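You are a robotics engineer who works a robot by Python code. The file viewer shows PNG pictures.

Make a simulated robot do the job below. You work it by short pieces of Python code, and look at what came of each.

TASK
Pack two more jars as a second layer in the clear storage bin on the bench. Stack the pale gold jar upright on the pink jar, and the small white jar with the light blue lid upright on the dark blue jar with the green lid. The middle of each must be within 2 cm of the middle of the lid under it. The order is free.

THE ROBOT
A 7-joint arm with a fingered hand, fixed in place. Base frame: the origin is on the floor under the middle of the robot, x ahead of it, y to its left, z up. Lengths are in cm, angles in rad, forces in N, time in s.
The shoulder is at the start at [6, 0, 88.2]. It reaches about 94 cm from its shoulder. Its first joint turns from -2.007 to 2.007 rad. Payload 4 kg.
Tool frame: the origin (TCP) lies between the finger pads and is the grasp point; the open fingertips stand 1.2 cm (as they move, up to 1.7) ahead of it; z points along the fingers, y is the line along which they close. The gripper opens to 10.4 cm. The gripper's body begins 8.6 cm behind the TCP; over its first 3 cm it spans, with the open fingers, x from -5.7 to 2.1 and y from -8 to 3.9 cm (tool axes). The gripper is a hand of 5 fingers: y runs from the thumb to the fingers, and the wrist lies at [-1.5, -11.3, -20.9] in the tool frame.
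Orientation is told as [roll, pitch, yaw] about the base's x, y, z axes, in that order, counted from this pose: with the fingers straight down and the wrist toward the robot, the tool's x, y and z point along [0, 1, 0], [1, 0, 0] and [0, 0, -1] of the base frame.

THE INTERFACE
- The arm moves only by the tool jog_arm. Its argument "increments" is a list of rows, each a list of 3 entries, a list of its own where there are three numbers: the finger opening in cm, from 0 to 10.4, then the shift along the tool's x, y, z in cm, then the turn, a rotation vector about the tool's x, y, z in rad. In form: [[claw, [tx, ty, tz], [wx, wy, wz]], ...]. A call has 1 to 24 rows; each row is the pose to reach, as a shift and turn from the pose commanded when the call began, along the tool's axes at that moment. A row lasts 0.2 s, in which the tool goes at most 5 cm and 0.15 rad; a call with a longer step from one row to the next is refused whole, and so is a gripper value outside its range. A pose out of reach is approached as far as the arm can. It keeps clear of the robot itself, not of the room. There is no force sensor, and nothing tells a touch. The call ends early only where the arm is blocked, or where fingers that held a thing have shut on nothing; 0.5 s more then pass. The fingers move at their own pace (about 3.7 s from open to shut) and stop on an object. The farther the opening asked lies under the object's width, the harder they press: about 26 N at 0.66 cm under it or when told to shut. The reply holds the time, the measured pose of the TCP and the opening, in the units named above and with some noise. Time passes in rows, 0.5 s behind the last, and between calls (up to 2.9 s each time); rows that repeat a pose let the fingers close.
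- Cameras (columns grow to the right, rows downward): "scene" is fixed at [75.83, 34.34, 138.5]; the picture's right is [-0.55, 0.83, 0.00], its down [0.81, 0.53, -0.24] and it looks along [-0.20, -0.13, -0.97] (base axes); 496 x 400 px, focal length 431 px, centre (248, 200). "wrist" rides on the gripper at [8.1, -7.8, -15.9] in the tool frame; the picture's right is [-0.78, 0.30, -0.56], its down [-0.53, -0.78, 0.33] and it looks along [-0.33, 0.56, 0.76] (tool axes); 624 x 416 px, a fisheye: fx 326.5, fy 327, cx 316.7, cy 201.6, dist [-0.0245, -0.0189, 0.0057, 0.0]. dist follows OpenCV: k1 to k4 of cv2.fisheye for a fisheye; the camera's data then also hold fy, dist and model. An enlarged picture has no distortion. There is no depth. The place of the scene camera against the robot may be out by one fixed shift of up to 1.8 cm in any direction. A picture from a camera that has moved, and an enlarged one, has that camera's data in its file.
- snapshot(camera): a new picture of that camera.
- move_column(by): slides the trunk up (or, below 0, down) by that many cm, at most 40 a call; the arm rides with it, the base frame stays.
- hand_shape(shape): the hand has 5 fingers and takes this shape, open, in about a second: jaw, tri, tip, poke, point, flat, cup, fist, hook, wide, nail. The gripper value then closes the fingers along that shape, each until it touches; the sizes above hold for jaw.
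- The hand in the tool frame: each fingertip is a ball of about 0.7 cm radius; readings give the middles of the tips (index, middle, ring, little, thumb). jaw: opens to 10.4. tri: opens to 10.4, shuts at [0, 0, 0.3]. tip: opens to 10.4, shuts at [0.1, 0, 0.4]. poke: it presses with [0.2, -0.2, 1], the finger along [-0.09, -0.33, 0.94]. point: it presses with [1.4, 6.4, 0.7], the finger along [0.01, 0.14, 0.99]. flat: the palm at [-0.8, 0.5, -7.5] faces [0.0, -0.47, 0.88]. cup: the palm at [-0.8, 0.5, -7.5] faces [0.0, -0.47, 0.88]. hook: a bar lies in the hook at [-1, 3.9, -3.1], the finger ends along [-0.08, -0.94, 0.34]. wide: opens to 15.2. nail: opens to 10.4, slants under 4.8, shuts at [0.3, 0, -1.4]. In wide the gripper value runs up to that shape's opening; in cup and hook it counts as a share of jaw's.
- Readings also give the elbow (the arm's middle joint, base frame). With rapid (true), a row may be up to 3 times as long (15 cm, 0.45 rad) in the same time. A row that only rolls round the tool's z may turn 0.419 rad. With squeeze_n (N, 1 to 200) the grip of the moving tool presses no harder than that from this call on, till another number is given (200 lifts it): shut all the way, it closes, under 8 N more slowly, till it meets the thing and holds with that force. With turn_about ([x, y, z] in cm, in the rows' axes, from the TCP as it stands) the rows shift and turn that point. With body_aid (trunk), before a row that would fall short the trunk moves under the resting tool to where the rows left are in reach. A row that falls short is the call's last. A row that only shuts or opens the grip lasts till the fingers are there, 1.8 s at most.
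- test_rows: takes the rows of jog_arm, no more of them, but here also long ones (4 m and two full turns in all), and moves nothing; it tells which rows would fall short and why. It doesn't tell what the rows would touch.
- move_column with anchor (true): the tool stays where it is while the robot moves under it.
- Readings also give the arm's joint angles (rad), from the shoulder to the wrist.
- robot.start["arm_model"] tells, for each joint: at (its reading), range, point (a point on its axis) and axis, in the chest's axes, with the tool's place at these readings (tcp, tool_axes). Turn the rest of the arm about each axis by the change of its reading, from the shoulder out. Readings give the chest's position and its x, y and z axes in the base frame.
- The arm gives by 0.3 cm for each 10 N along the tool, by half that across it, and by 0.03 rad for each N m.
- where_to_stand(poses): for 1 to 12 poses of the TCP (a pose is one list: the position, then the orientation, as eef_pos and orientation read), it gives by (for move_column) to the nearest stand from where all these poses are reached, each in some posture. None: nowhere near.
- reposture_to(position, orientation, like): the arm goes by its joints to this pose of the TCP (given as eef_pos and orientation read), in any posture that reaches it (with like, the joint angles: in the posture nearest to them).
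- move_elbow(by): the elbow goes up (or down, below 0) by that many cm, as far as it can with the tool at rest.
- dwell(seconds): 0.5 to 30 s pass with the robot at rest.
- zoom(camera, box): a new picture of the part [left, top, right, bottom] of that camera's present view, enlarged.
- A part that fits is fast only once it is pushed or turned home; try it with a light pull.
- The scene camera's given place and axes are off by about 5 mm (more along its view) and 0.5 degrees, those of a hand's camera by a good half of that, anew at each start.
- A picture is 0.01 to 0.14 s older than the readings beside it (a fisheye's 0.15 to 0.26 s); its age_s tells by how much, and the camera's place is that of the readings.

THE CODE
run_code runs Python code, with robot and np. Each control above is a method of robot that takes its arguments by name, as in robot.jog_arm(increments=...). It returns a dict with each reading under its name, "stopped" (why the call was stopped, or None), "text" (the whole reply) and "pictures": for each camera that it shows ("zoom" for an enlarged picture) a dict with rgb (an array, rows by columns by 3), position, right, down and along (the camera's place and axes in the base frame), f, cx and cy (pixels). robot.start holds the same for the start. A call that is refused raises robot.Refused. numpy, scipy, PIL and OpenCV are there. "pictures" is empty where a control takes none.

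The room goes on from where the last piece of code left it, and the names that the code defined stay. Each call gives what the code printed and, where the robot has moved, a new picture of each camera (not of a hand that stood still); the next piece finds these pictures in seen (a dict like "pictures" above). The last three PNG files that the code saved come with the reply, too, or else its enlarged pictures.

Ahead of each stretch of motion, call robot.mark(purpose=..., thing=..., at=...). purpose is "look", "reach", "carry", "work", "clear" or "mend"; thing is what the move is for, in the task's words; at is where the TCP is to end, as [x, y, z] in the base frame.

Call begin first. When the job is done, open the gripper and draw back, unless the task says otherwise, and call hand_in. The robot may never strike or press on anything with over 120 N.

Request:
begin()

```text
The code runs in /workdir/runs/start0.
t: 0.0
eef_pos: [36.54, 36.29, 73.1]
orientation: [-0.002, 0.002, 0.0]
opening: 10.36
shape: jaw
fingertips: [[0.61, 5.82, 0.26], [-1.14, 5.98, 0.36], [-2.76, 5.96, -0.04], [-4.24, 5.7, -1.86], [0.03, -5.91, 0.19]]
joint angles: [-0.689, 0.503, 0.459, 1.923, 1.93, -0.834, -1.176]
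elbow: [18.91, 10.86, 118.9]
trunk travel left (down, up): [-46.2, 52.8]
chest position: [0.04, 0.31, 88.16]
chest axes: [[1.0, 0.0, -0.0009], [0.0, 1.0, -0.0017], [0.0009, 0.0017, 1.0]]
at 0 s; pictures: scene, wrist
```

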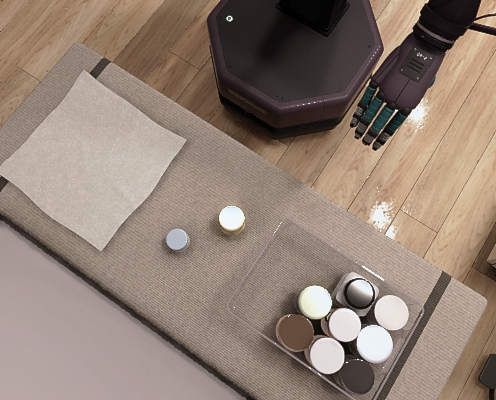

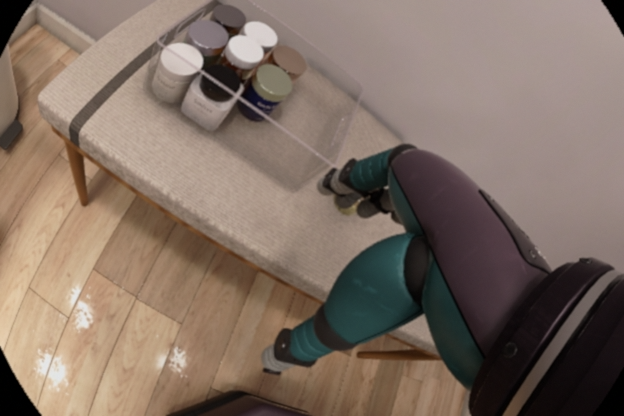

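```python
print(robot.start.keys())
for k,v in robot.start.items():
    if k!='pictures' and k!='text': print(k,v)
for c,p in robot.start['pictures'].items():
    print(c,{k:v for k,v in p.items() if k!='rgb'})
z1=robot.zoom(camera='scene',box=[260,250,440,400])
z2=robot.zoom(camera='scene',box=[155,185,260,270])
z3=robot.zoom(camera='wrist',box=[130,0,340,150])
for z in (z1,z2,z3):
    print({k:(v if k!='rgb' else v.shape) for k,v in z['pictures']['zoom'].items()})
print(z1['text'])
```

```text
dict_keys(['stopped', 'text', 't', 'eef_pos', 'orientation', 'opening', 'shape', 'fingertips', 'joint angles', 'elbow', 'trunk travel left (down, up)', 'chest position', 'chest axes', 'pictures', 'arm_model'])
stopped None
t 0.0
eef_pos [36.54, 36.29, 73.1]
orientation [-0.002, 0.002, 0.0]
opening 10.36
shape jaw
fingertips [[0.61, 5.82, 0.26], [-1.14, 5.98, 0.36], [-2.76, 5.96, -0.04], [-4.24, 5.7, -1.86], [0.03, -5.91, 0.19]]
joint angles [-0.689, 0.503, 0.459, 1.923, 1.93, -0.834, -1.176]
elbow [18.91, 10.86, 118.9]
trunk travel left (down, up) [-46.2, 52.8]
chest position [0.04, 0.31, 88.16]
chest axes [[1.0, 0.0, -0.0009], [0.0, 1.0, -0.0017], [0.0009, 0.0017, 1.0]]
arm_model {'at': [-0.68888, 0.50231, 0.4585, 1.92335, 1.92999, -0.83374, -1.176], 'range': [[-1.95477, 1.95477], [-0.31416, 2.70526], [-2.56563, 2.56563], [0.03491, 2.6529], [-2.86234, 2.86234], [-2.00713, 2.00713], [-3.00197, 3.00197]], 'point': [[5.93, -0.13, -9.98], [5.92, -0.15, 0.02], [9.82, 3.05, 9.23], [18.9, 10.51, 30.72], [20.89, 18.18, 22.81], [25.12, 34.49, 6.0], [29.34, 34.5, 0.41]], 'axis': [[0.0009, 0.0017, -1.0], [-0.6357, 0.7719, 0.0008], [0.3708, 0.3045, 0.8774], [-0.8697, 0.4452, 0.2131], [0.1777, 0.6851, -0.7064], [0.7368, 0.3833, 0.557], [0.6025, 0.0019, -0.7982]], 'slides': [False, False, False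, False, False, False, False], 'tcp': [36.48, 36.04, -14.91], 'tool_axes': [[0.0, 1.0, 0.0024], [1.0, 0.0, 0.0008], [0.0008, 0.0024, -1.0]]}
scene {'position': array([ 75.83,  34.34, 138.5 ]), 'right': array([-0.5512,  0.8344,  0.    ]), 'down': array([ 0.8093,  0.5346, -0.2434]), 'along': array([-0.2031, -0.1341, -0.9699]), 'f': 431.2, 'cx': 248.0, 'cy': 200.0, 'age_s': 0.064}
wrist {'position': array([28.82, 44.44, 89.15]), 'right': array([ 0.2974, -0.7751,  0.5576]), 'down': array([-0.7768, -0.536 , -0.3307]), 'along': array([ 0.5552, -0.3347, -0.7614]), 'f': 326.5, 'cx': 316.7, 'cy': 201.6, 'fy': 327.0, 'dist': array([-0.0245, -0.0189,  0.0057,  0.    ]), 'model': 'fisheye', 'age_s': 0.181}
{'position': array([ 75.83,  34.34, 138.5 ]), 'right': array([-0.5512,  0.8344,  0.    ]), 'down': array([ 0.8093,  0.5346, -0.2434]), 'along': array([-0.2031, -0.1341, -0.9699]), 'f': 1149.8, 'cx': -24.0, 'cy': -133.3, 'age_s': 0.064, 'rgb': (400, 496, 3)}
{'position': array([ 75.83,  34.34, 138.5 ]), 'right': array([-0.5512,  0.8344,  0.    ]), 'down': array([ 0.8093,  0.5346, -0.2434]), 'along': array([-0.2031, -0.1341, -0.9699]), 'f': 2029.1, 'cx': 438.6, 'cy': 70.6, 'age_s': 0.064, 'rgb': (400, 496, 3)}
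{'position': array([28.82, 44.44, 89.15]), 'right': array([ 0.2974, -0.7751,  0.5576]), 'down': array([-0.7768, -0.536 , -0.3307]), 'along': array([ 0.5552, -0.3347, -0.7614]), 'f': 709.7, 'cx': 564.5, 'cy': 672.8, 'age_s': 0.181, 'rgb': (624, 624, 3)}
2.67 times; it has an f, cx and cy of its own
at 0 s; pictures: 002_zoom.png, 003_zoom.png, 004_zoom.png
```

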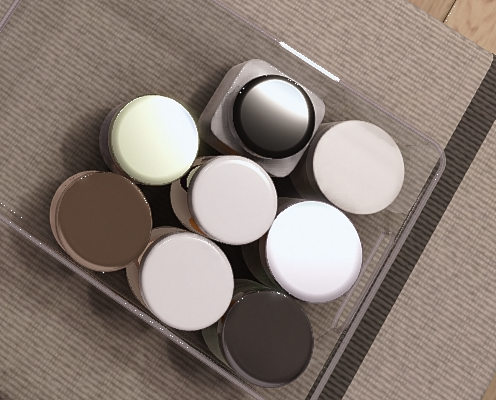

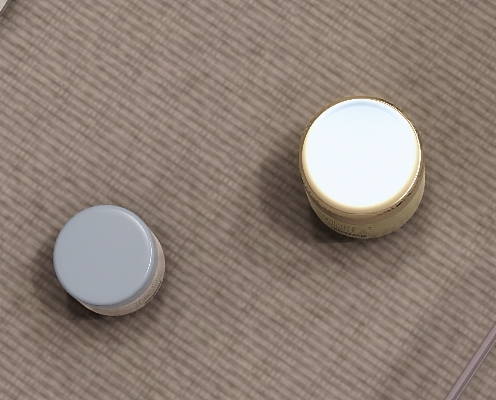

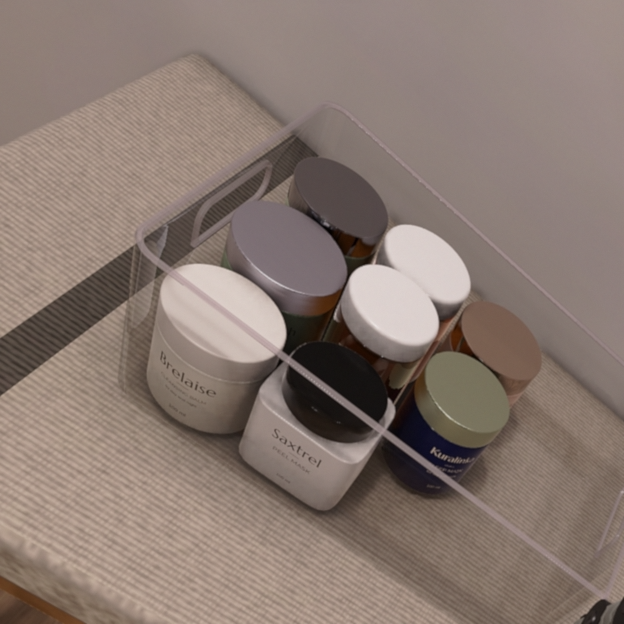

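```python
from PIL import Image
import cv2
Z1,Z2,Z3=[z['pictures']['zoom'] for z in (z1,z2,z3)]
z4=robot.zoom(camera='scene',box=[268,305,352,380]); Z4=z4['pictures']['zoom']
z5=robot.zoom(camera='wrist',box=[225,15,320,110]); Z5=z5['pictures']['zoom']
def save(a,name,s=1):
    im=Image.fromarray(a.astype(np.uint8))
    if s!=1: im=im.resize((int(im.width*s),int(im.height*s)),Image.BICUBIC)
    im.save(name)
save(Z4['rgb'],'a.png',2); save(Z5['rgb'],'b.png',1.6)
```

```text
at 0 s; pictures: a.png, b.png
```

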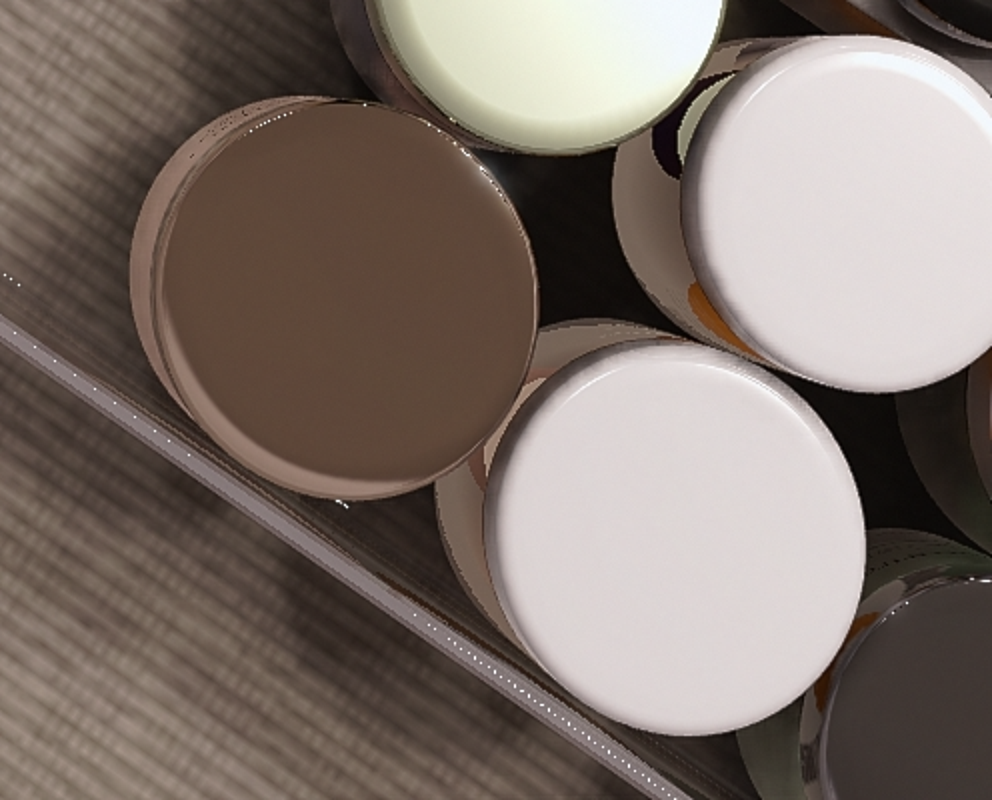

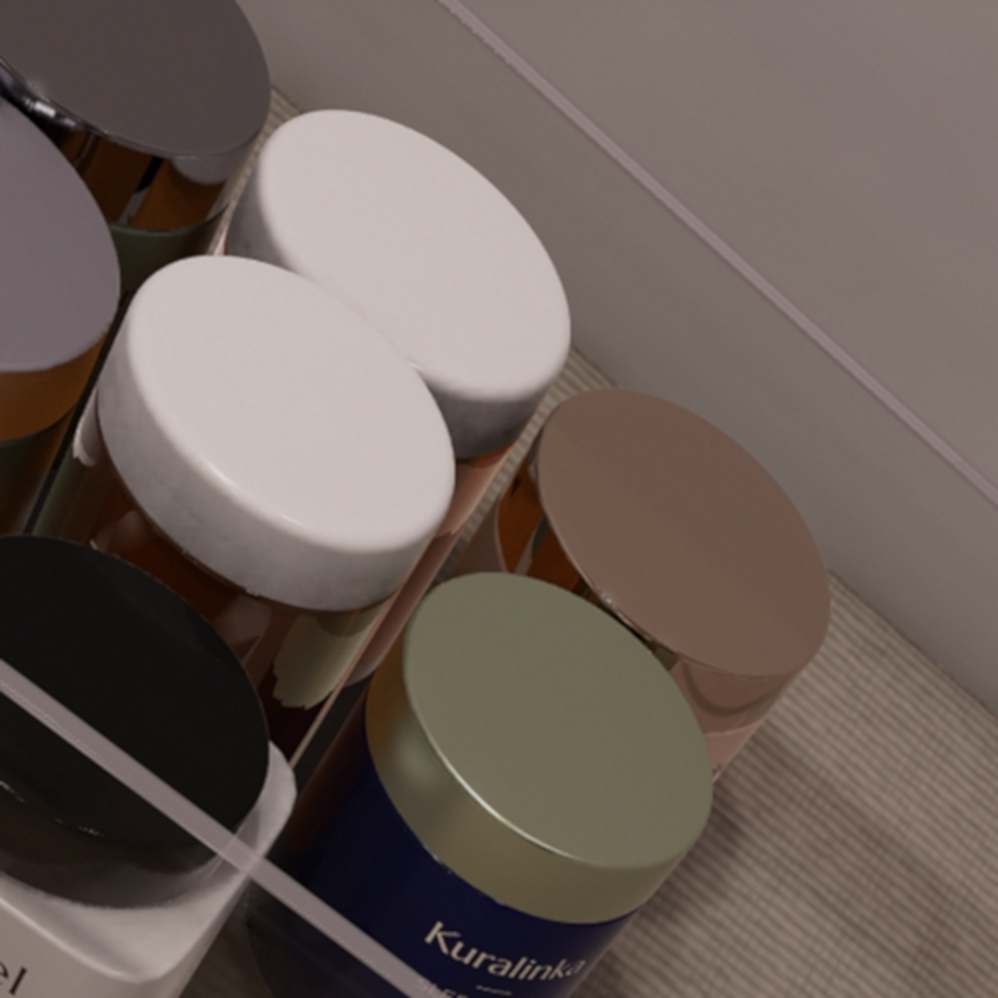

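```python
from scipy.spatial.transform import Rotation as Rot
from scipy.optimize import least_squares
def ray(c,u,v):
    if c.get('model')=='fisheye':
        K=np.array([[c['f'],0,c['cx']],[0,c['fy'],c['cy']],[0,0,1]])
        x,y=cv2.fisheye.undistortPoints(np.array([[[u,v]]],float),K,np.array(c['dist']))[0,0]
    else:
        x=(u-c['cx'])/c['f']; y=(v-c['cy'])/c['f']
    d=x*np.array(c['right'])+y*np.array(c['down'])+np.array(c['along'])
    return np.array(c['position']),d/np.linalg.norm(d)
def proj(c,P):
    P=np.atleast_2d(P)-np.array(c['position'])
    q=np.stack([P@c['right'],P@c['down'],P@c['along']],1)
    if c.get('model')=='fisheye':
        r=np.hypot(q[:,0],q[:,1]); th=np.arctan2(r,q[:,2]); k=c['dist']
        td=th*(1+k[0]*th**2+k[1]*th**4+k[2]*th**6+k[3]*th**8)
        return np.stack([c['cx']+c['f']*td*q[:,0]/r,c['cy']+c['fy']*td*q[:,1]/r],1)
    return np.stack([c['cx']+c['f']*q[:,0]/q[:,2],c['cy']+c['f']*q[:,1]/q[:,2]],1)
def atz(c,u,v,z):
    o,d=ray(c,u,v); return o+d*(z-o[2])/d[2]
def tri(*obs):
    A=np.zeros((3,3));b=np.zeros(3);rs=[ray(*o) for o in obs]
    for o,d in rs:
        M=np.eye(3)-np.outer(d,d);A+=M;b+=M@o
    p=np.linalg.solve(A,b)
    return p.round(2),[round(float(np.linalg.norm(np.cross(p-o,d))),2) for o,d in rs]
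S0=robot.start['pictures']['scene'];W0=robot.start['pictures']['wrist']
print('green',tri((Z1,154,139),(Z5,558/1.6,720/1.6)))
print('pink',tri((Z4,350/2,292/2),(Z5,684/1.6,533/1.6)))
print('white mid',tri((Z1,233,199),(Z5,290/1.6,402/1.6)))
print('white back',tri((Z1,187,280),(Z5,415/1.6,256/1.6)))
print('brelaise',tri((Z1,358,167),(Z3,224,314)))
print('purple',tri((Z1,314,250),(Z3,289,248)))
print('black',tri((Z1,273,116),(Z3,338,385)))
print('dark',tri((Z1,268,338),(Z3,341,197)))
print('bin corner near left',tri((Z1,443,156),(Z3,140,234)))
print('bin corner near right',tri((S0,282,221),(W0,335,168)))
print('bin corner far right',tri((S0,230,307),(W0,362,88)))
print('bench corner',tri((S0,486,300),(W0,39,97)))
print('stripe',tri((S0,443,271),(W0,78,130)),tri((S0,452,277),(W0,69,125)))
save(S0['rgb'],'a.png',2.4); save(W0['rgb'],'b.png',2.2)
```

```text
green (array([67.99, 43.92, 55.5 ]), [0.25, 0.25])
pink (array([74.5 , 43.9 , 55.61]), [0.24, 0.24])
white mid (array([68.57, 50.44, 56.71]), [0.17, 0.17])
white back (array([74.79, 50.6 , 56.17]), [0.18, 0.18])
brelaise (array([61.58, 57.19, 54.13]), [0.22, 0.22])
purple (array([68.29, 57.12, 55.16]), [0.16, 0.16])
black (array([61.92, 50.23, 54.82]), [0.25, 0.25])
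dark (array([74.96, 57.21, 55.58]), [0.15, 0.15])
bin corner near left (array([58.51, 60.54, 58.36]), [0.16, 0.16])
bin corner near right (array([58.55, 30.33, 57.57]), [0.56, 0.56])
bin corner far right (array([77.32, 31.08, 58.52]), [0.46, 0.46])
bench corner (array([46.97, 74.94, 45.58]), [0.18, 0.18])
stripe (array([46.65, 64.5 , 45.99]), [0.17, 0.17]) (array([46.6 , 66.73, 45.46]), [0.29, 0.29])
at 0 s; pictures: a.png, b.png
```

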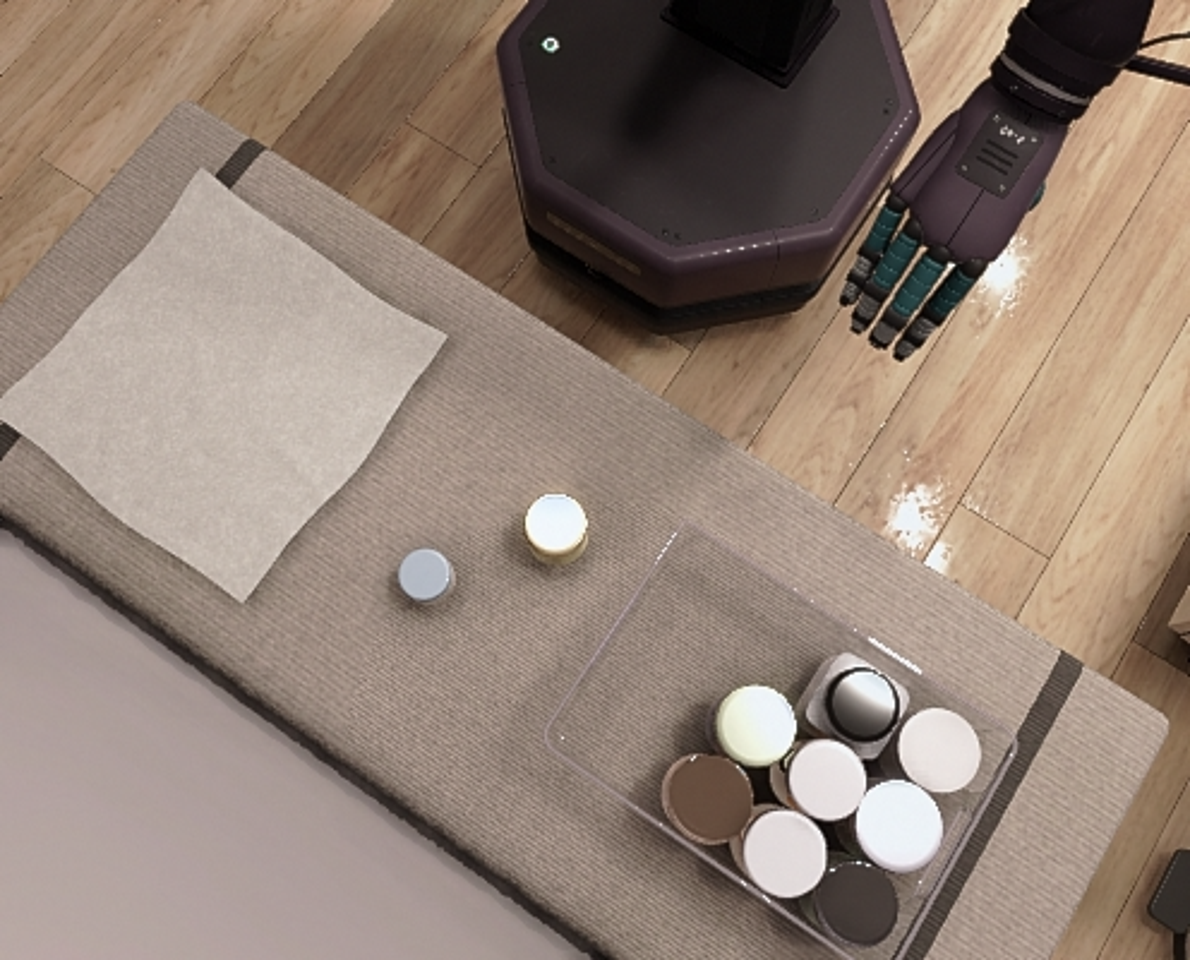

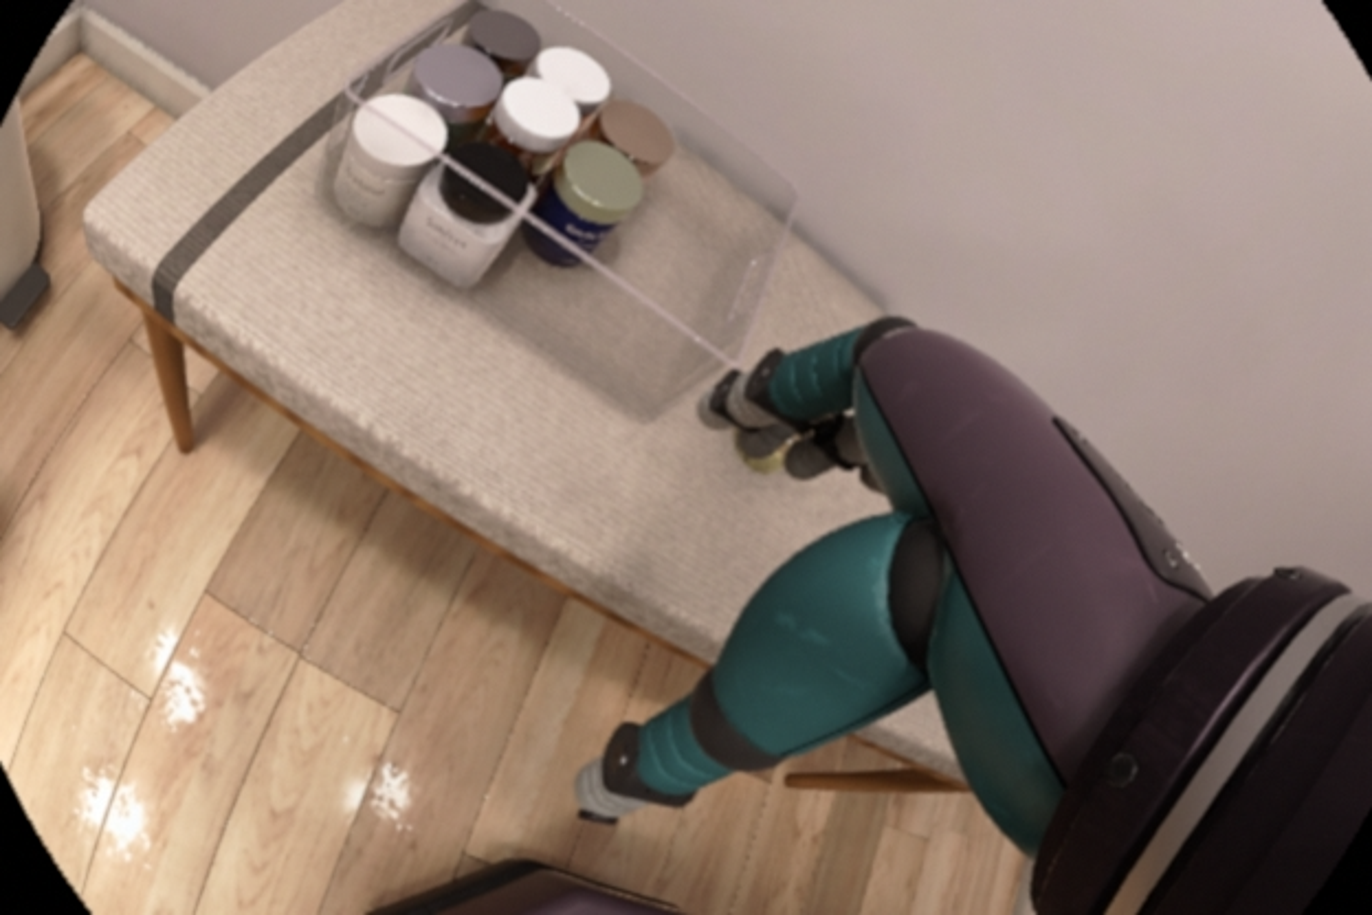

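```python
R0=np.array([[0,1,0],[1,0,0],[0,0,-1]],float).T
def Rof(o): return Rot.from_euler('xyz',o).as_matrix()@R0
def tips(r): return np.array(r['eef_pos'])+np.array(r['fingertips'])@Rof(r['orientation']).T
Zg=robot.zoom(camera='scene',box=[190,185,273,252])['pictures']['zoom']
Zw=robot.zoom(camera='scene',box=[137,207,220,274])['pictures']['zoom']
Zh=robot.zoom(camera='scene',box=[335,70,445,160])['pictures']['zoom']
def draw(c,pts_list,name,s=2,crop=None,r=1):
    im=cv2.resize(np.ascontiguousarray(c['rgb'].astype(np.uint8)),None,fx=s,fy=s,interpolation=cv2.INTER_CUBIC)
    cols=[(255,0,0),(0,255,0),(0,128,255),(255,255,0),(255,0,255),(0,255,255)]
    for i,P in enumerate(pts_list):
        for u,v in proj(c,P):
            if np.isfinite(u) and abs(u)<5000 and abs(v)<5000: cv2.circle(im,(int(round(u*s-0.5)),int(round(v*s-0.5))),r,cols[i%6],-1)
    if crop: im=im[int(crop[1]*s):int(crop[3]*s),int(crop[0]*s):int(crop[2]*s)]
    Image.fromarray(im).save(name)
def circ(x,y,z,r,n=48):
    a=np.linspace(0,2*np.pi,n,endpoint=False); return np.stack([x+r*np.cos(a),y+r*np.sin(a),z+0*a],1)
draw(Zh,[tips(robot.start)],'c.png',r=4)
save(Zg['rgb'][80:340,120:400],'a.png',4); save(Zw['rgb'][80:340,120:400],'b.png',4)
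print('wall',[atz(S0,u/2.4,v/2.4,46).round(1) for u,v in [(10,520),(300,732),(590,950)]])
for z in (50,51,52): print(z,atz(Z2,361,155,z),atz(Z2,104,255,z))
```

```text
wall [array([ 89. , -20.9,  46. ]), array([89.4, 12.6, 46. ]), array([90.1, 43.3, 46. ])]
50 [62.43274138 21.35666175 50.        ] [72.38112061 14.43593168 50.        ]
51 [62.58412284 21.50336614 51.        ] [72.420091   14.66083641 51.        ]
52 [62.73550429 21.65007053 52.        ] [72.45906138 14.88574114 52.        ]
at 0 s; pictures: c.png, a.png, b.png
```

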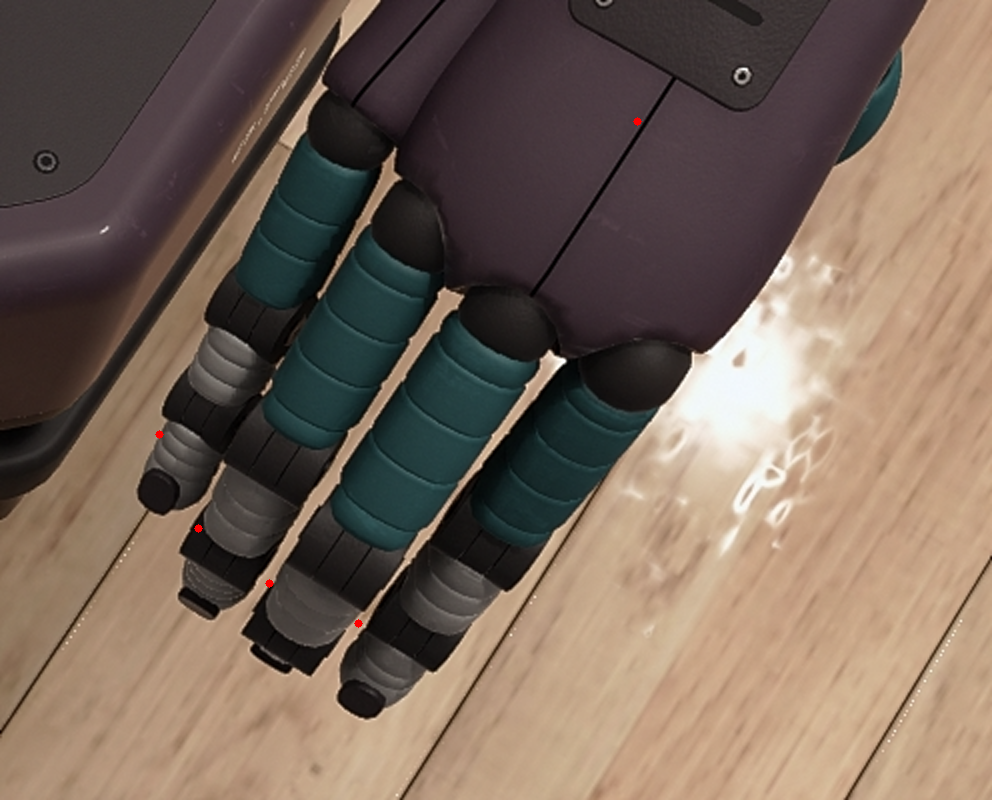

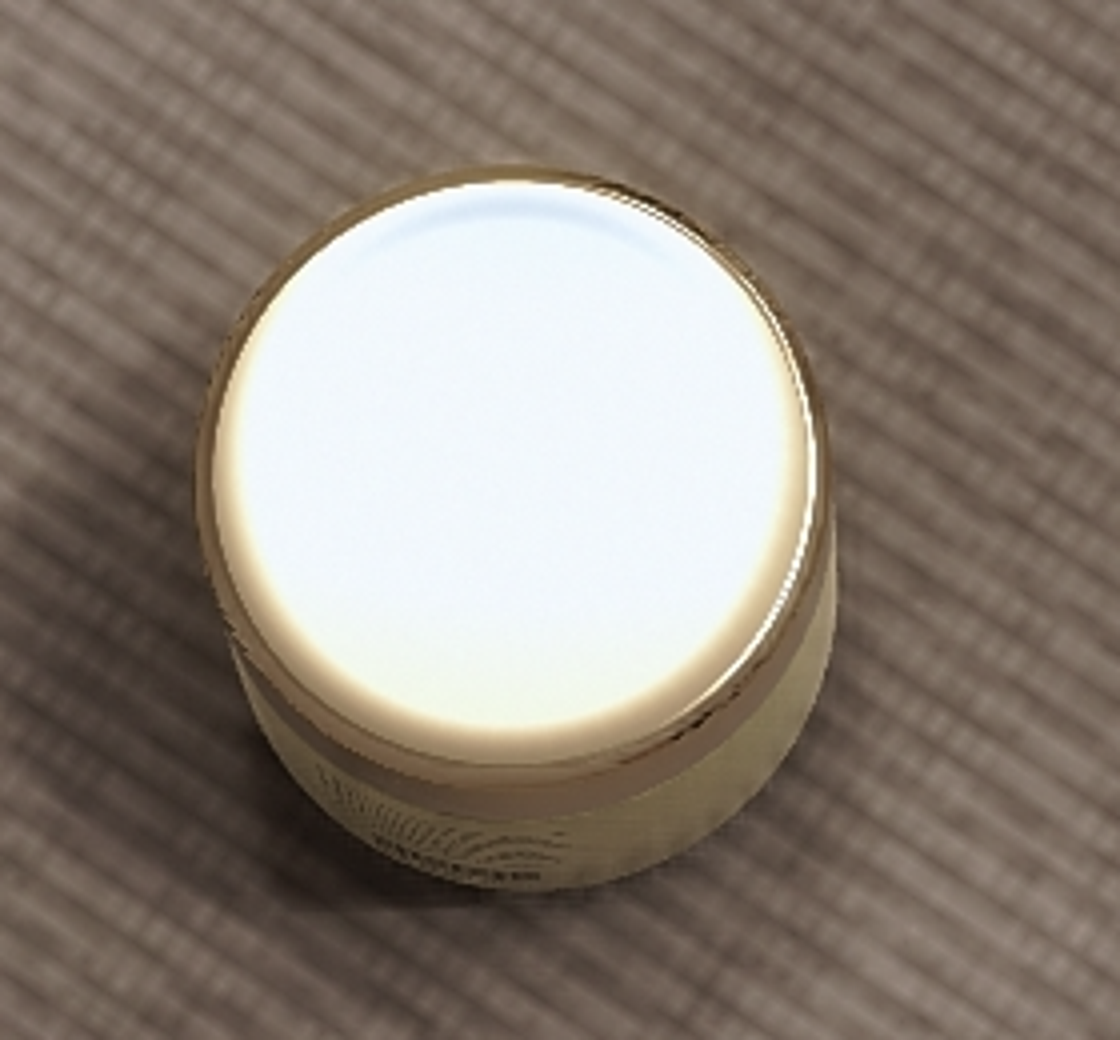

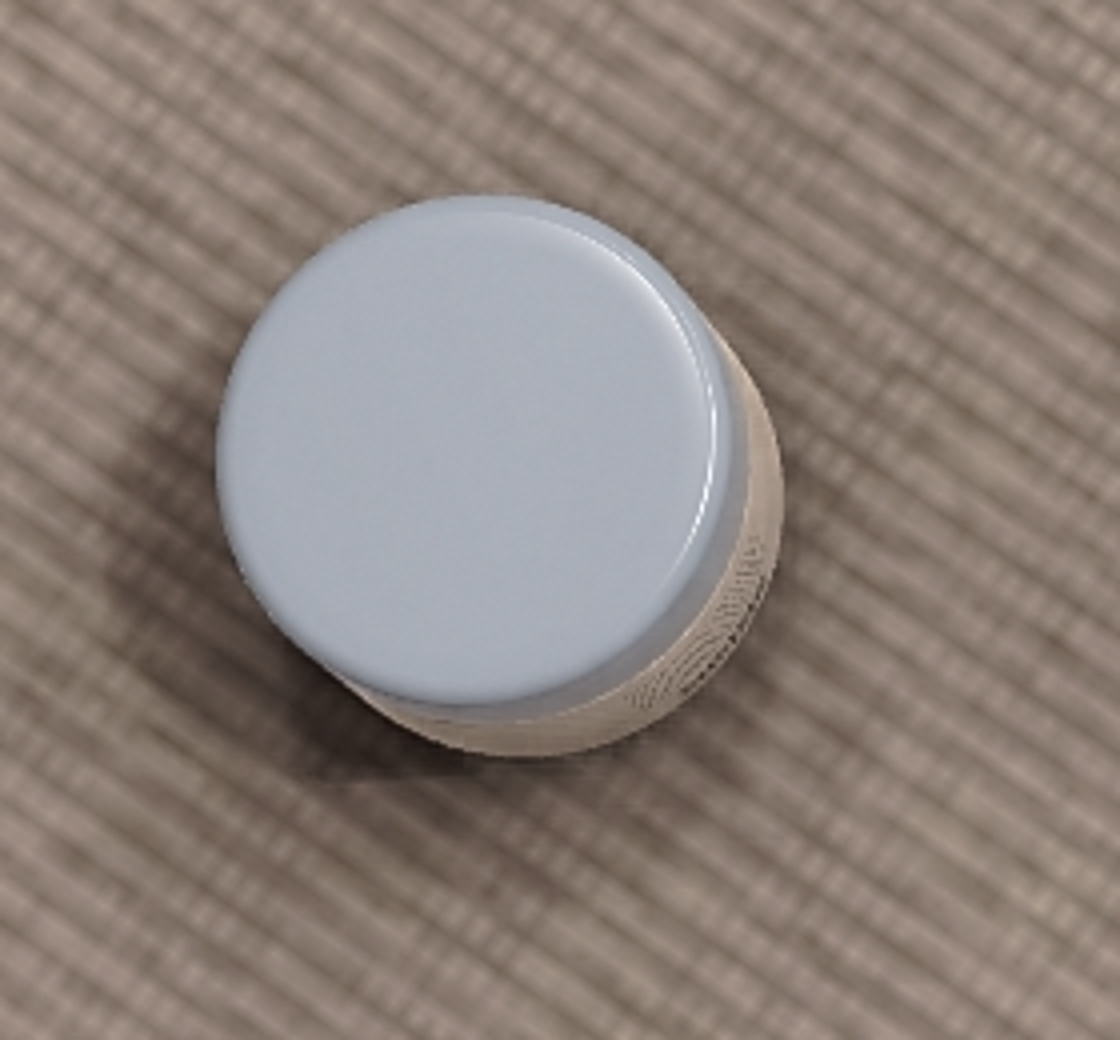

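```python
cmdP=np.array([36.5,36.3,73.1]); cmdR=Rof([0,0,0]); cmdG=10.4
def rows_for(poses):
    out=[]
    for g,P,R in poses:
        out.append([float(g),(cmdR.T@(np.array(P)-cmdP)).round(4).tolist(),Rot.from_matrix(cmdR.T@R).as_rotvec().round(5).tolist()])
    return out
Y=lambda d:Rof([0,0,np.radians(d)])
for y1,y2,y3,y4 in [(10,25,60,85),(10,25,45,70)]:
    r=robot.test_rows(increments=rows_for([(8,[72,14.5,57],Y(y1)),(8,[72,14.5,48.5],Y(y1)),(8,[72,18,64],Y(y1)),(8,[68,44,64],Y(y2)),(8,[68,44,58],Y(y2)),(8,[68,44,65],Y(y2)),(8,[62,21,63],Y(y3)),(8,[62,21,50],Y(y3)),(8,[62,21,66],Y(y3)),(8,[74,44,66],Y(y4)),(8,[74,44,59],Y(y4)),(8,[72,42,72],Y(y4))]))
    print(r['text'])
for z in (58,58.5,59):
    print(z,[atz(Z4,u/2,v/2,z).round(2) for u,v in [(0,327),(340,560),(675,795)]])
print([atz(Z4,u/2,v/2,55.6).round(2) for u,v in [(160,292),(540,292),(350,100),(350,482)]])
print([atz(Z1,u,v,55.5).round(2) for u,v in [(109,139),(199,139),(154,95),(154,184)]])
Zb=robot.zoom(camera='wrist',box=[250,40,410,230])['pictures']['zoom']
save(Zb['rgb'],'a.png',1.8)
```

```text
would fall short: row 7, 8, 9, 10, 11, 12 (row 7: joint 7 at its end (1 is at the shoulder); short by 5.5 cm and 0.14 rad; no clear posture reaches the last pose from here; it does with the tool turned by [0.332, -0.401, 0.0] rad about the base axes; with body_aid the robot looks for a place from which the rows are in reach)
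fingertips at the last pose, as now bent (base frame): [[72.0, 47.7, 71.8], [73.7, 47.7, 71.7], [75.4, 47.5, 72.1], [76.8, 47.2, 74.0], [71.5, 36.0, 71.9]]
would fall short: row 10, 11, 12 (row 10: joint 7 at its end (1 is at the shoulder); short by 19.6 cm and 0.349 rad; no clear posture reaches the last pose from here; it does with the tool turned by [0.489, -0.175, 0.0] rad about the base axes; with body_aid the robot looks for a place from which the rows are in reach)
fingertips at the last pose, as now bent (base frame): [[73.5, 47.6, 71.8], [75.1, 47.1, 71.7], [76.7, 46.5, 72.1], [78.0, 45.8, 74.0], [70.0, 36.4, 71.9]]
58 [array([78.27, 39.27, 58.  ]), array([78.26, 45.96, 58.  ]), array([78.32, 52.45, 58.  ])]
58.5 [array([78.25, 39.24, 58.5 ]), array([78.24, 45.89, 58.5 ]), array([78.31, 52.33, 58.5 ])]
59 [array([78.24, 39.21, 59.  ]), array([78.23, 45.82, 59.  ]), array([78.29, 52.22, 59.  ])]
[array([76.34, 41.41, 55.6 ]), array([72.72, 46.88, 55.6 ]), array([71.81, 42.45, 55.6 ]), array([77.17, 45.79, 55.6 ])]
[array([69.76, 41.53, 55.5 ]), array([66.27, 46.81, 55.5 ]), array([65.42, 42.59, 55.5 ]), array([70.62, 45.75, 55.5 ])]
at 0 s; pictures: scene, wrist, a.png
```

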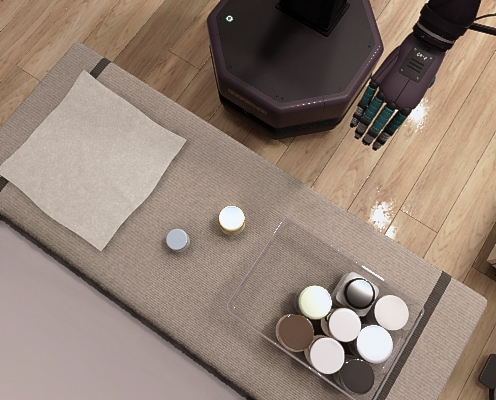

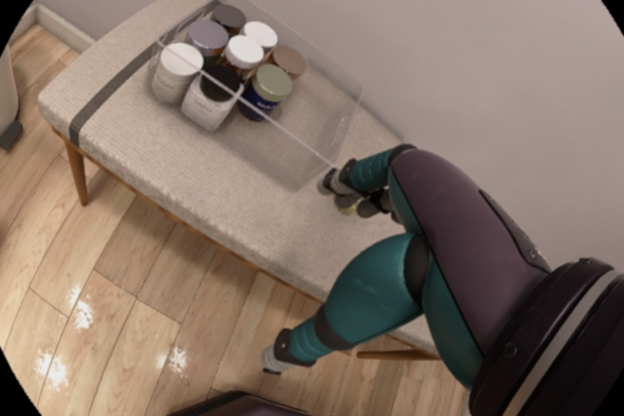

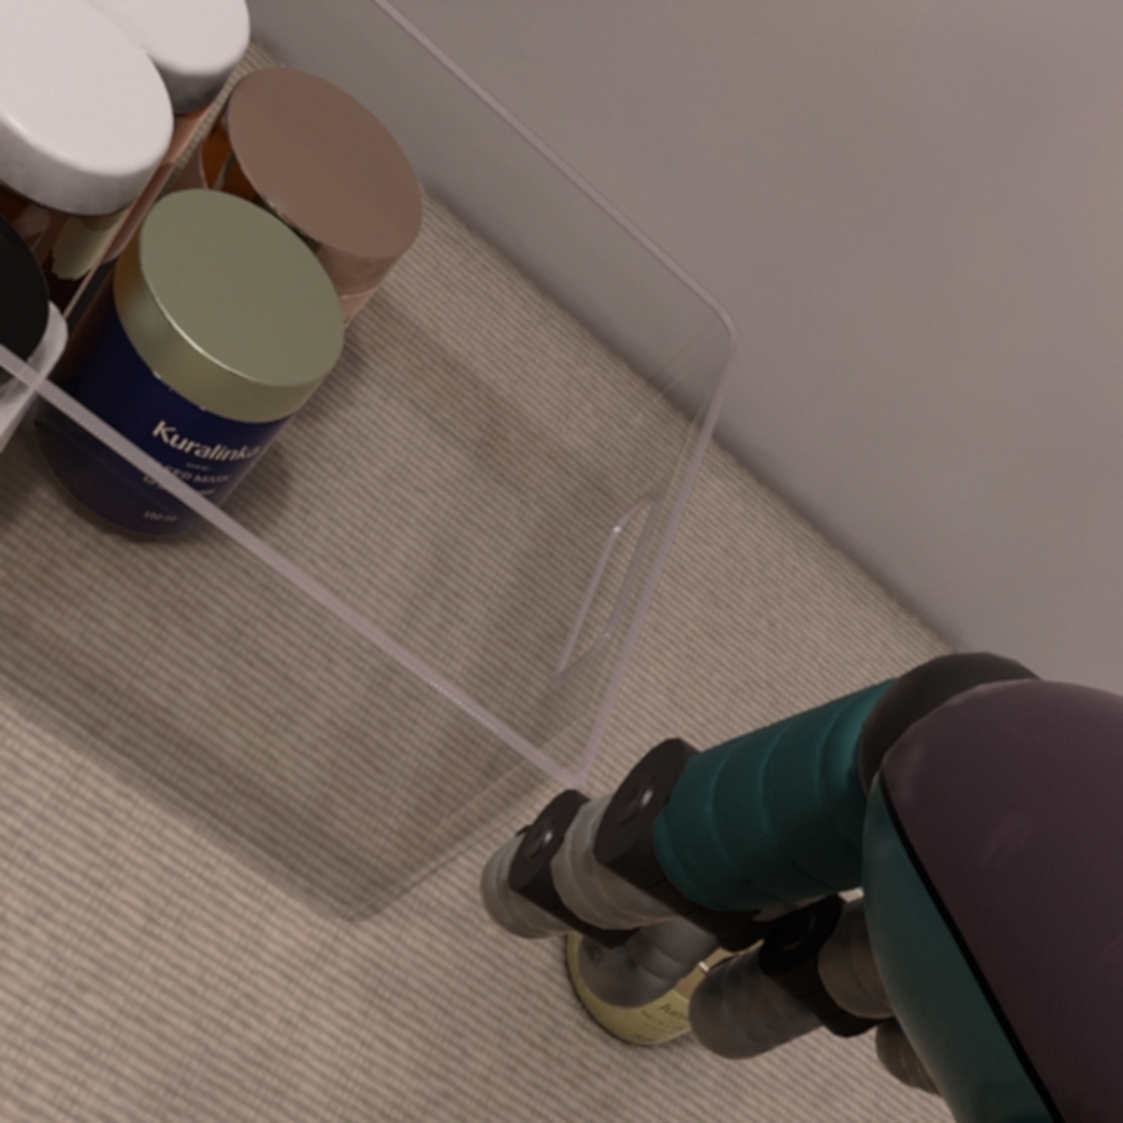

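```python
AM=robot.start['arm_model']
def fk(q):
    R=np.eye(3);t=np.zeros(3);pts=[]
    for i in range(7):
        p=np.array(AM['point'][i]);a=np.array(AM['axis'][i]);a=a/np.linalg.norm(a)
        pts.append(R@p+t)
        Ri=Rot.from_rotvec(a*(q[i]-AM['at'][i])).as_matrix()
        t=R@(p-Ri@p)+t;R=R@Ri
    return R@np.array(AM['tcp'])+t,R@np.array(AM['tool_axes']).T,np.array(pts)
def G(yaw,roll=0,pitch=0):
    # roll>0: wrist leans toward tool +x ; pitch>0: wrist leans back toward tool -y
    return Rof([-np.radians(roll),-np.radians(pitch),np.radians(yaw)])
ch=np.array([0.04,0.31,88.16])
def ik(P,R,q0):
    def f(q):
        p,r,_=fk(q); return np.r_[p+ch-P,30*Rot.from_matrix(r@R.T).as_rotvec(),0.2*(q-q0)]
    return least_squares(f,q0).x
def wr(P,R): return np.array(P)+R@np.array([-1.5,-11.3,-20.9])
for o in [(45,0,10),(45,15,5),(50,20,5),(60,20,5),(60,25,5),(70,25,5),(70,30,0),(35,0,10)]:
    R=G(*o);w=wr([74,44,59.3],R)
    Rg=G(o[0]-25,o[1],o[2])
    ps=[(8,[72,14.5,57],Y(10)),(8,[72,14.5,48.5],Y(10)),(8,[72,18,64],Y(10)),(8,[68,44,64],Y(25)),(8,[68,44,58],Y(25)),(8,[68,44,65],Y(25)),(8,[62,21,63],Rg),(8,[62,21,50],Rg),(8,[62,21,66],Rg),(8,[74,44,66],R),(8,[74,44,59],R),(8,[72,42,72],R)]
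    r=robot.test_rows(increments=rows_for(ps))
    print(o,w.round(1),np.linalg.norm(w-[6,0.15,88.2]).round(1),r['text'][:200].split('\n')[0])
    q=np.array(AM['at'])
    for i,(g,P,Rr) in enumerate(ps):
        q=ik(np.array(P),Rr,q)
        if i in (1,4,7,10): print('    ',i,q.round(2))
```

```text
(45, 0, 10) [64.6 32.5 77.9] 67.7 every row is in reach
     1 [-0.3   1.34 -0.18  1.12  1.21  0.1  -1.04]
     4 [-0.87  1.43 -0.72  0.74  0.9   0.52 -0.15]
     7 [-0.25  1.19  0.09  1.59  0.03 -0.45 -0.14]
     10 [-0.43  1.49  0.3   0.51  0.07  0.39 -0.5 ]
(45, 15, 5) [62.  37.6 78.8] 68.0 every row is in reach
     1 [-0.3   1.34 -0.18  1.12  1.21  0.1  -1.04]
     4 [-0.87  1.43 -0.72  0.74  0.9   0.52 -0.15]
     7 [-0.66  1.22 -0.3   1.53  0.48 -0.28 -0.28]
     10 [-0.68  1.5  -0.41  0.48  0.44  0.44 -0.37]
(50, 20, 5) [61.2 37.7 78.4] 67.5 every row is in reach
     1 [-0.3   1.34 -0.18  1.12  1.21  0.1  -1.04]
     4 [-0.87  1.43 -0.72  0.74  0.9   0.52 -0.15]
     7 [-0.72  1.24 -0.35  1.54  0.45 -0.31 -0.31]
     10 [-0.7   1.48 -0.39  0.53  0.4   0.37 -0.48]
(60, 20, 5) [62.5 35.6 78.4] 67.4 every row is in reach
     1 [-0.3   1.34 -0.18  1.12  1.21  0.1  -1.04]
     4 [-0.87  1.43 -0.72  0.74  0.9   0.52 -0.15]
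     7 [-0.54  1.19 -0.17  1.57  0.18 -0.39 -0.37]
     10 [-0.55  1.45  0.02  0.54  0.17  0.36 -0.74]
(60, 25, 5) [61.  36.5 77.8] 66.8 every row is in reach
     1 [-0.3   1.34 -0.18  1.12  1.21  0.1  -1.04]
     4 [-0.87  1.43 -0.72  0.74  0.9   0.52 -0.15]
     7 [-0.68  1.23 -0.32  1.57  0.27 -0.4  -0.34]
     10 [-0.62  1.43 -0.12  0.61  0.22  0.27 -0.71]
(70, 25, 5) [62.5 34.4 77.8] 66.9 every row is in reach
     1 [-0.3   1.34 -0.18  1.12  1.21  0.1  -1.04]
     4 [-0.87  1.43 -0.72  0.74  0.9   0.52 -0.15]
     7 [-0.51  1.2  -0.16  1.59  0.   -0.47 -0.4 ]
     10 [-0.46  1.45  0.29  0.59 -0.03  0.3  -0.95]
(70, 30, 0) [61.5 36.5 78.1] 67.1 every row is in reach
     1 [-0.3   1.34 -0.18  1.12  1.21  0.1  -1.04]
     4 [-0.87  1.43 -0.72  0.74  0.9   0.52 -0.15]
     7 [-0.65  1.22 -0.28  1.56  0.16 -0.38 -0.49]
     10 [-0.58  1.44 -0.    0.57  0.13  0.33 -0.93]
(35, 0, 10) [62.8 34.3 77.9] 67.0 every row is in reach
     1 [-0.3   1.34 -0.18  1.12  1.21  0.1  -1.04]
     4 [-0.87  1.43 -0.72  0.74  0.9   0.52 -0.15]
     7 [-0.46  1.19 -0.1   1.59  0.28 -0.45 -0.02]
     10 [-0.56  1.44 -0.06  0.58  0.27  0.31 -0.26]
at 0 s; pictures: scene, wrist
```

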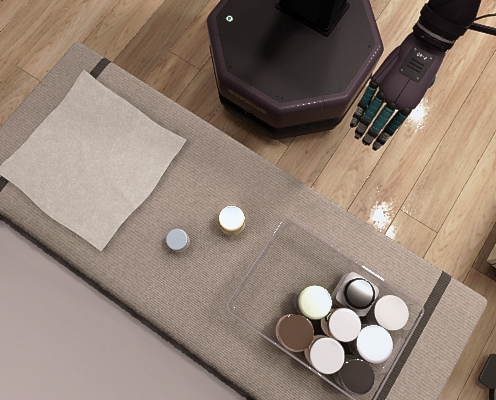

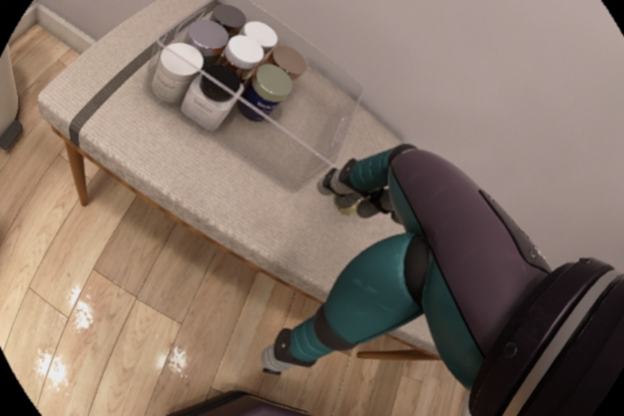

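```python
from scipy.spatial.transform import Slerp
from scipy.interpolate import BSpline
def show(r):
    print({k:r.get(k) for k in ('stopped','t','eef_pos','orientation','opening','fingertips','joint angles','elbow','chest position')})
def path(ctrl,R1=None,g1=None,n=None,vmax=4.0,rot_span=(0,1),g_span=(0,1)):
    C=np.vstack([cmdP,np.array(ctrl,float)]);k=min(2,len(C)-1)
    kn=np.r_[[0]*k,np.linspace(0,1,len(C)-k+1),[1]*k]
    D=BSpline(kn,C,k)(np.linspace(0,1,600));s=np.r_[0,np.cumsum(np.linalg.norm(np.diff(D,axis=0),axis=1))]
    R1=cmdR if R1 is None else R1;g1=cmdG if g1 is None else g1
    if n is None: n=max(3,int(np.ceil(s[-1]*1.5/vmax)))
    sl=Slerp([0,1],Rot.from_matrix([cmdR,R1]));out=[]
    for i in range(1,n+1):
        t=i/n;e=3*t*t-2*t**3
        P=np.array([np.interp(e*s[-1],s,D[:,j]) for j in range(3)])
        er=np.clip((e-rot_span[0])/(rot_span[1]-rot_span[0]),0,1);eg=np.clip((e-g_span[0])/(g_span[1]-g_span[0]),0,1)
        out.append((cmdG+(g1-cmdG)*eg,P,sl(er).as_matrix()))
    return out
LOG=[]
def run(poses,**kw):
    global cmdP,cmdR,cmdG,last
    r=robot.jog_arm(increments=rows_for(poses),**kw)
    cmdG,cmdP,cmdR=poses[-1][0],np.array(poses[-1][1],float),poses[-1][2]
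    last=r;LOG.append((cmdP.copy(),cmdR.copy(),r));show(r)
    print('err',(np.array(r['eef_pos'])-cmdP).round(2),Rot.from_matrix(Rof(r['orientation'])@cmdR.T).as_rotvec().round(3))
    if r['stopped']: print(r['text'])
    return r
robot.mark(purpose='reach',thing='small white jar with the light blue lid',at=[71.8,14.3,56.0])
r=robot.hand_shape(shape='tri');show(r)
ps=path([[66,16.5,68],[71.8,14.3,56.0]],Y(10),8.0,vmax=4.4)
print(len(ps),robot.test_rows(increments=rows_for(ps))['text'])
r1=run(ps)
```

```text
{'stopped': None, 't': 0.9, 'eef_pos': [36.52, 36.31, 73.12], 'orientation': [-0.002, 0.002, 0.0], 'opening': 10.24, 'fingertips': [[0.77, 5.83, 0.29], [-0.92, 5.86, 0.4], [-2.49, -0.87, -5.03], [-3.58, -0.96, -5.51], [0.03, -5.91, 0.19]], 'joint angles': [-0.689, 0.503, 0.459, 1.922, 1.932, -0.836, -1.178], 'elbow': [18.91, 10.86, 118.9], 'chest position': [0.04, 0.31, 88.16]}
16 every row is in reach
fingertips at the last pose, as now bent (base frame): [[77.4, 16.0, 55.8], [77.8, 14.3, 55.7], [71.5, 11.6, 61.1], [71.6, 10.5, 61.6], [66.0, 13.2, 55.9]]
{'stopped': None, 't': 5.3, 'eef_pos': [71.81, 14.23, 56.06], 'orientation': [0.002, 0.006, 0.17], 'opening': 8.28, 'fingertips': [[0.92, 4.72, 0.41], [-0.91, 4.7, 0.33], [-2.53, -0.67, -5.56], [-3.61, -0.8, -6.19], [0.0, -4.82, 0.29]], 'joint angles': [0.047, 1.19, 0.412, 1.241, 1.822, -0.278, -2.11], 'elbow': [38.62, -1.51, 100.83], 'chest position': [0.21, 0.18, 88.23]}
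err [ 0.01 -0.07  0.06] [ 0.001  0.006 -0.005]
at 5 s; pictures: scene, wrist
```

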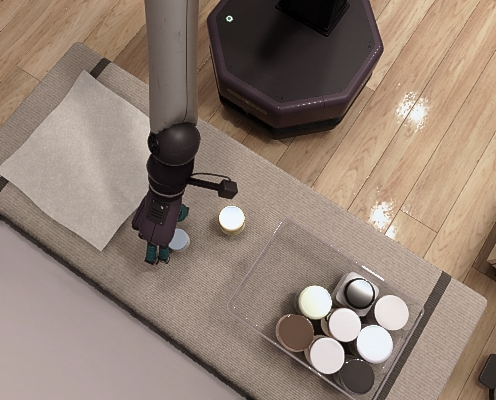

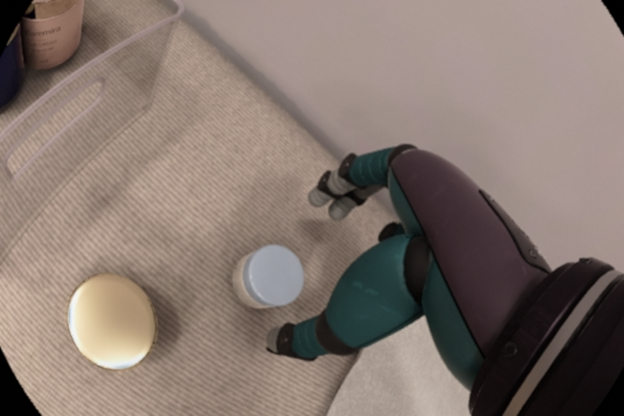

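```python
W1=seen['wrist'];S1=seen['scene']
def zoom(cam,box): return robot.zoom(camera=cam,box=box)['pictures']['zoom']
A1=zoom('wrist',[215,225,325,335]);A2=zoom('wrist',[55,262,172,380]);A3=zoom('wrist',[225,150,385,370])
A4=zoom('scene',[120,200,210,275]);A5=zoom('wrist',[0,0,110,110])
for a in (W1,A1,A2,A3): print({k:v for k,v in a.items() if k!='rgb'})
save(A1['rgb'],'a.png',1.6);save(A2['rgb'],'b.png',1.6);draw(A3,[tips(r1)],'c.png',1.6,r=3)
```

```text
{'position': array([62.85, 20.87, 72.22]), 'right': array([ 0.4268, -0.7144,  0.5546]), 'down': array([-0.6761, -0.6593, -0.329 ]), 'along': array([ 0.6007, -0.2346, -0.7643]), 'f': 326.5, 'cx': 316.7, 'cy': 201.6, 'fy': 327.0, 'dist': array([-0.0245, -0.0189,  0.0057,  0.    ]), 'model': 'fisheye', 'age_s': 0.205}
{'position': array([62.85, 20.87, 72.22]), 'right': array([ 0.4268, -0.7144,  0.5546]), 'down': array([-0.6761, -0.6593, -0.329 ]), 'along': array([ 0.6007, -0.2346, -0.7643]), 'f': 1639.3, 'cx': 572.5, 'cy': -117.4, 'age_s': 0.205}
{'position': array([62.85, 20.87, 72.22]), 'right': array([ 0.4268, -0.7144,  0.5546]), 'down': array([-0.6761, -0.6593, -0.329 ]), 'along': array([ 0.6007, -0.2346, -0.7643]), 'f': 754.6, 'cx': 989.3, 'cy': -101.1, 'age_s': 0.205}
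{'position': array([62.85, 20.87, 72.22]), 'right': array([ 0.4268, -0.7144,  0.5546]), 'down': array([-0.6761, -0.6593, -0.329 ]), 'along': array([ 0.6007, -0.2346, -0.7643]), 'f': 826.0, 'cx': 347.4, 'cy': 135.3, 'age_s': 0.205}
at 5 s; pictures: a.png, b.png, c.png
```

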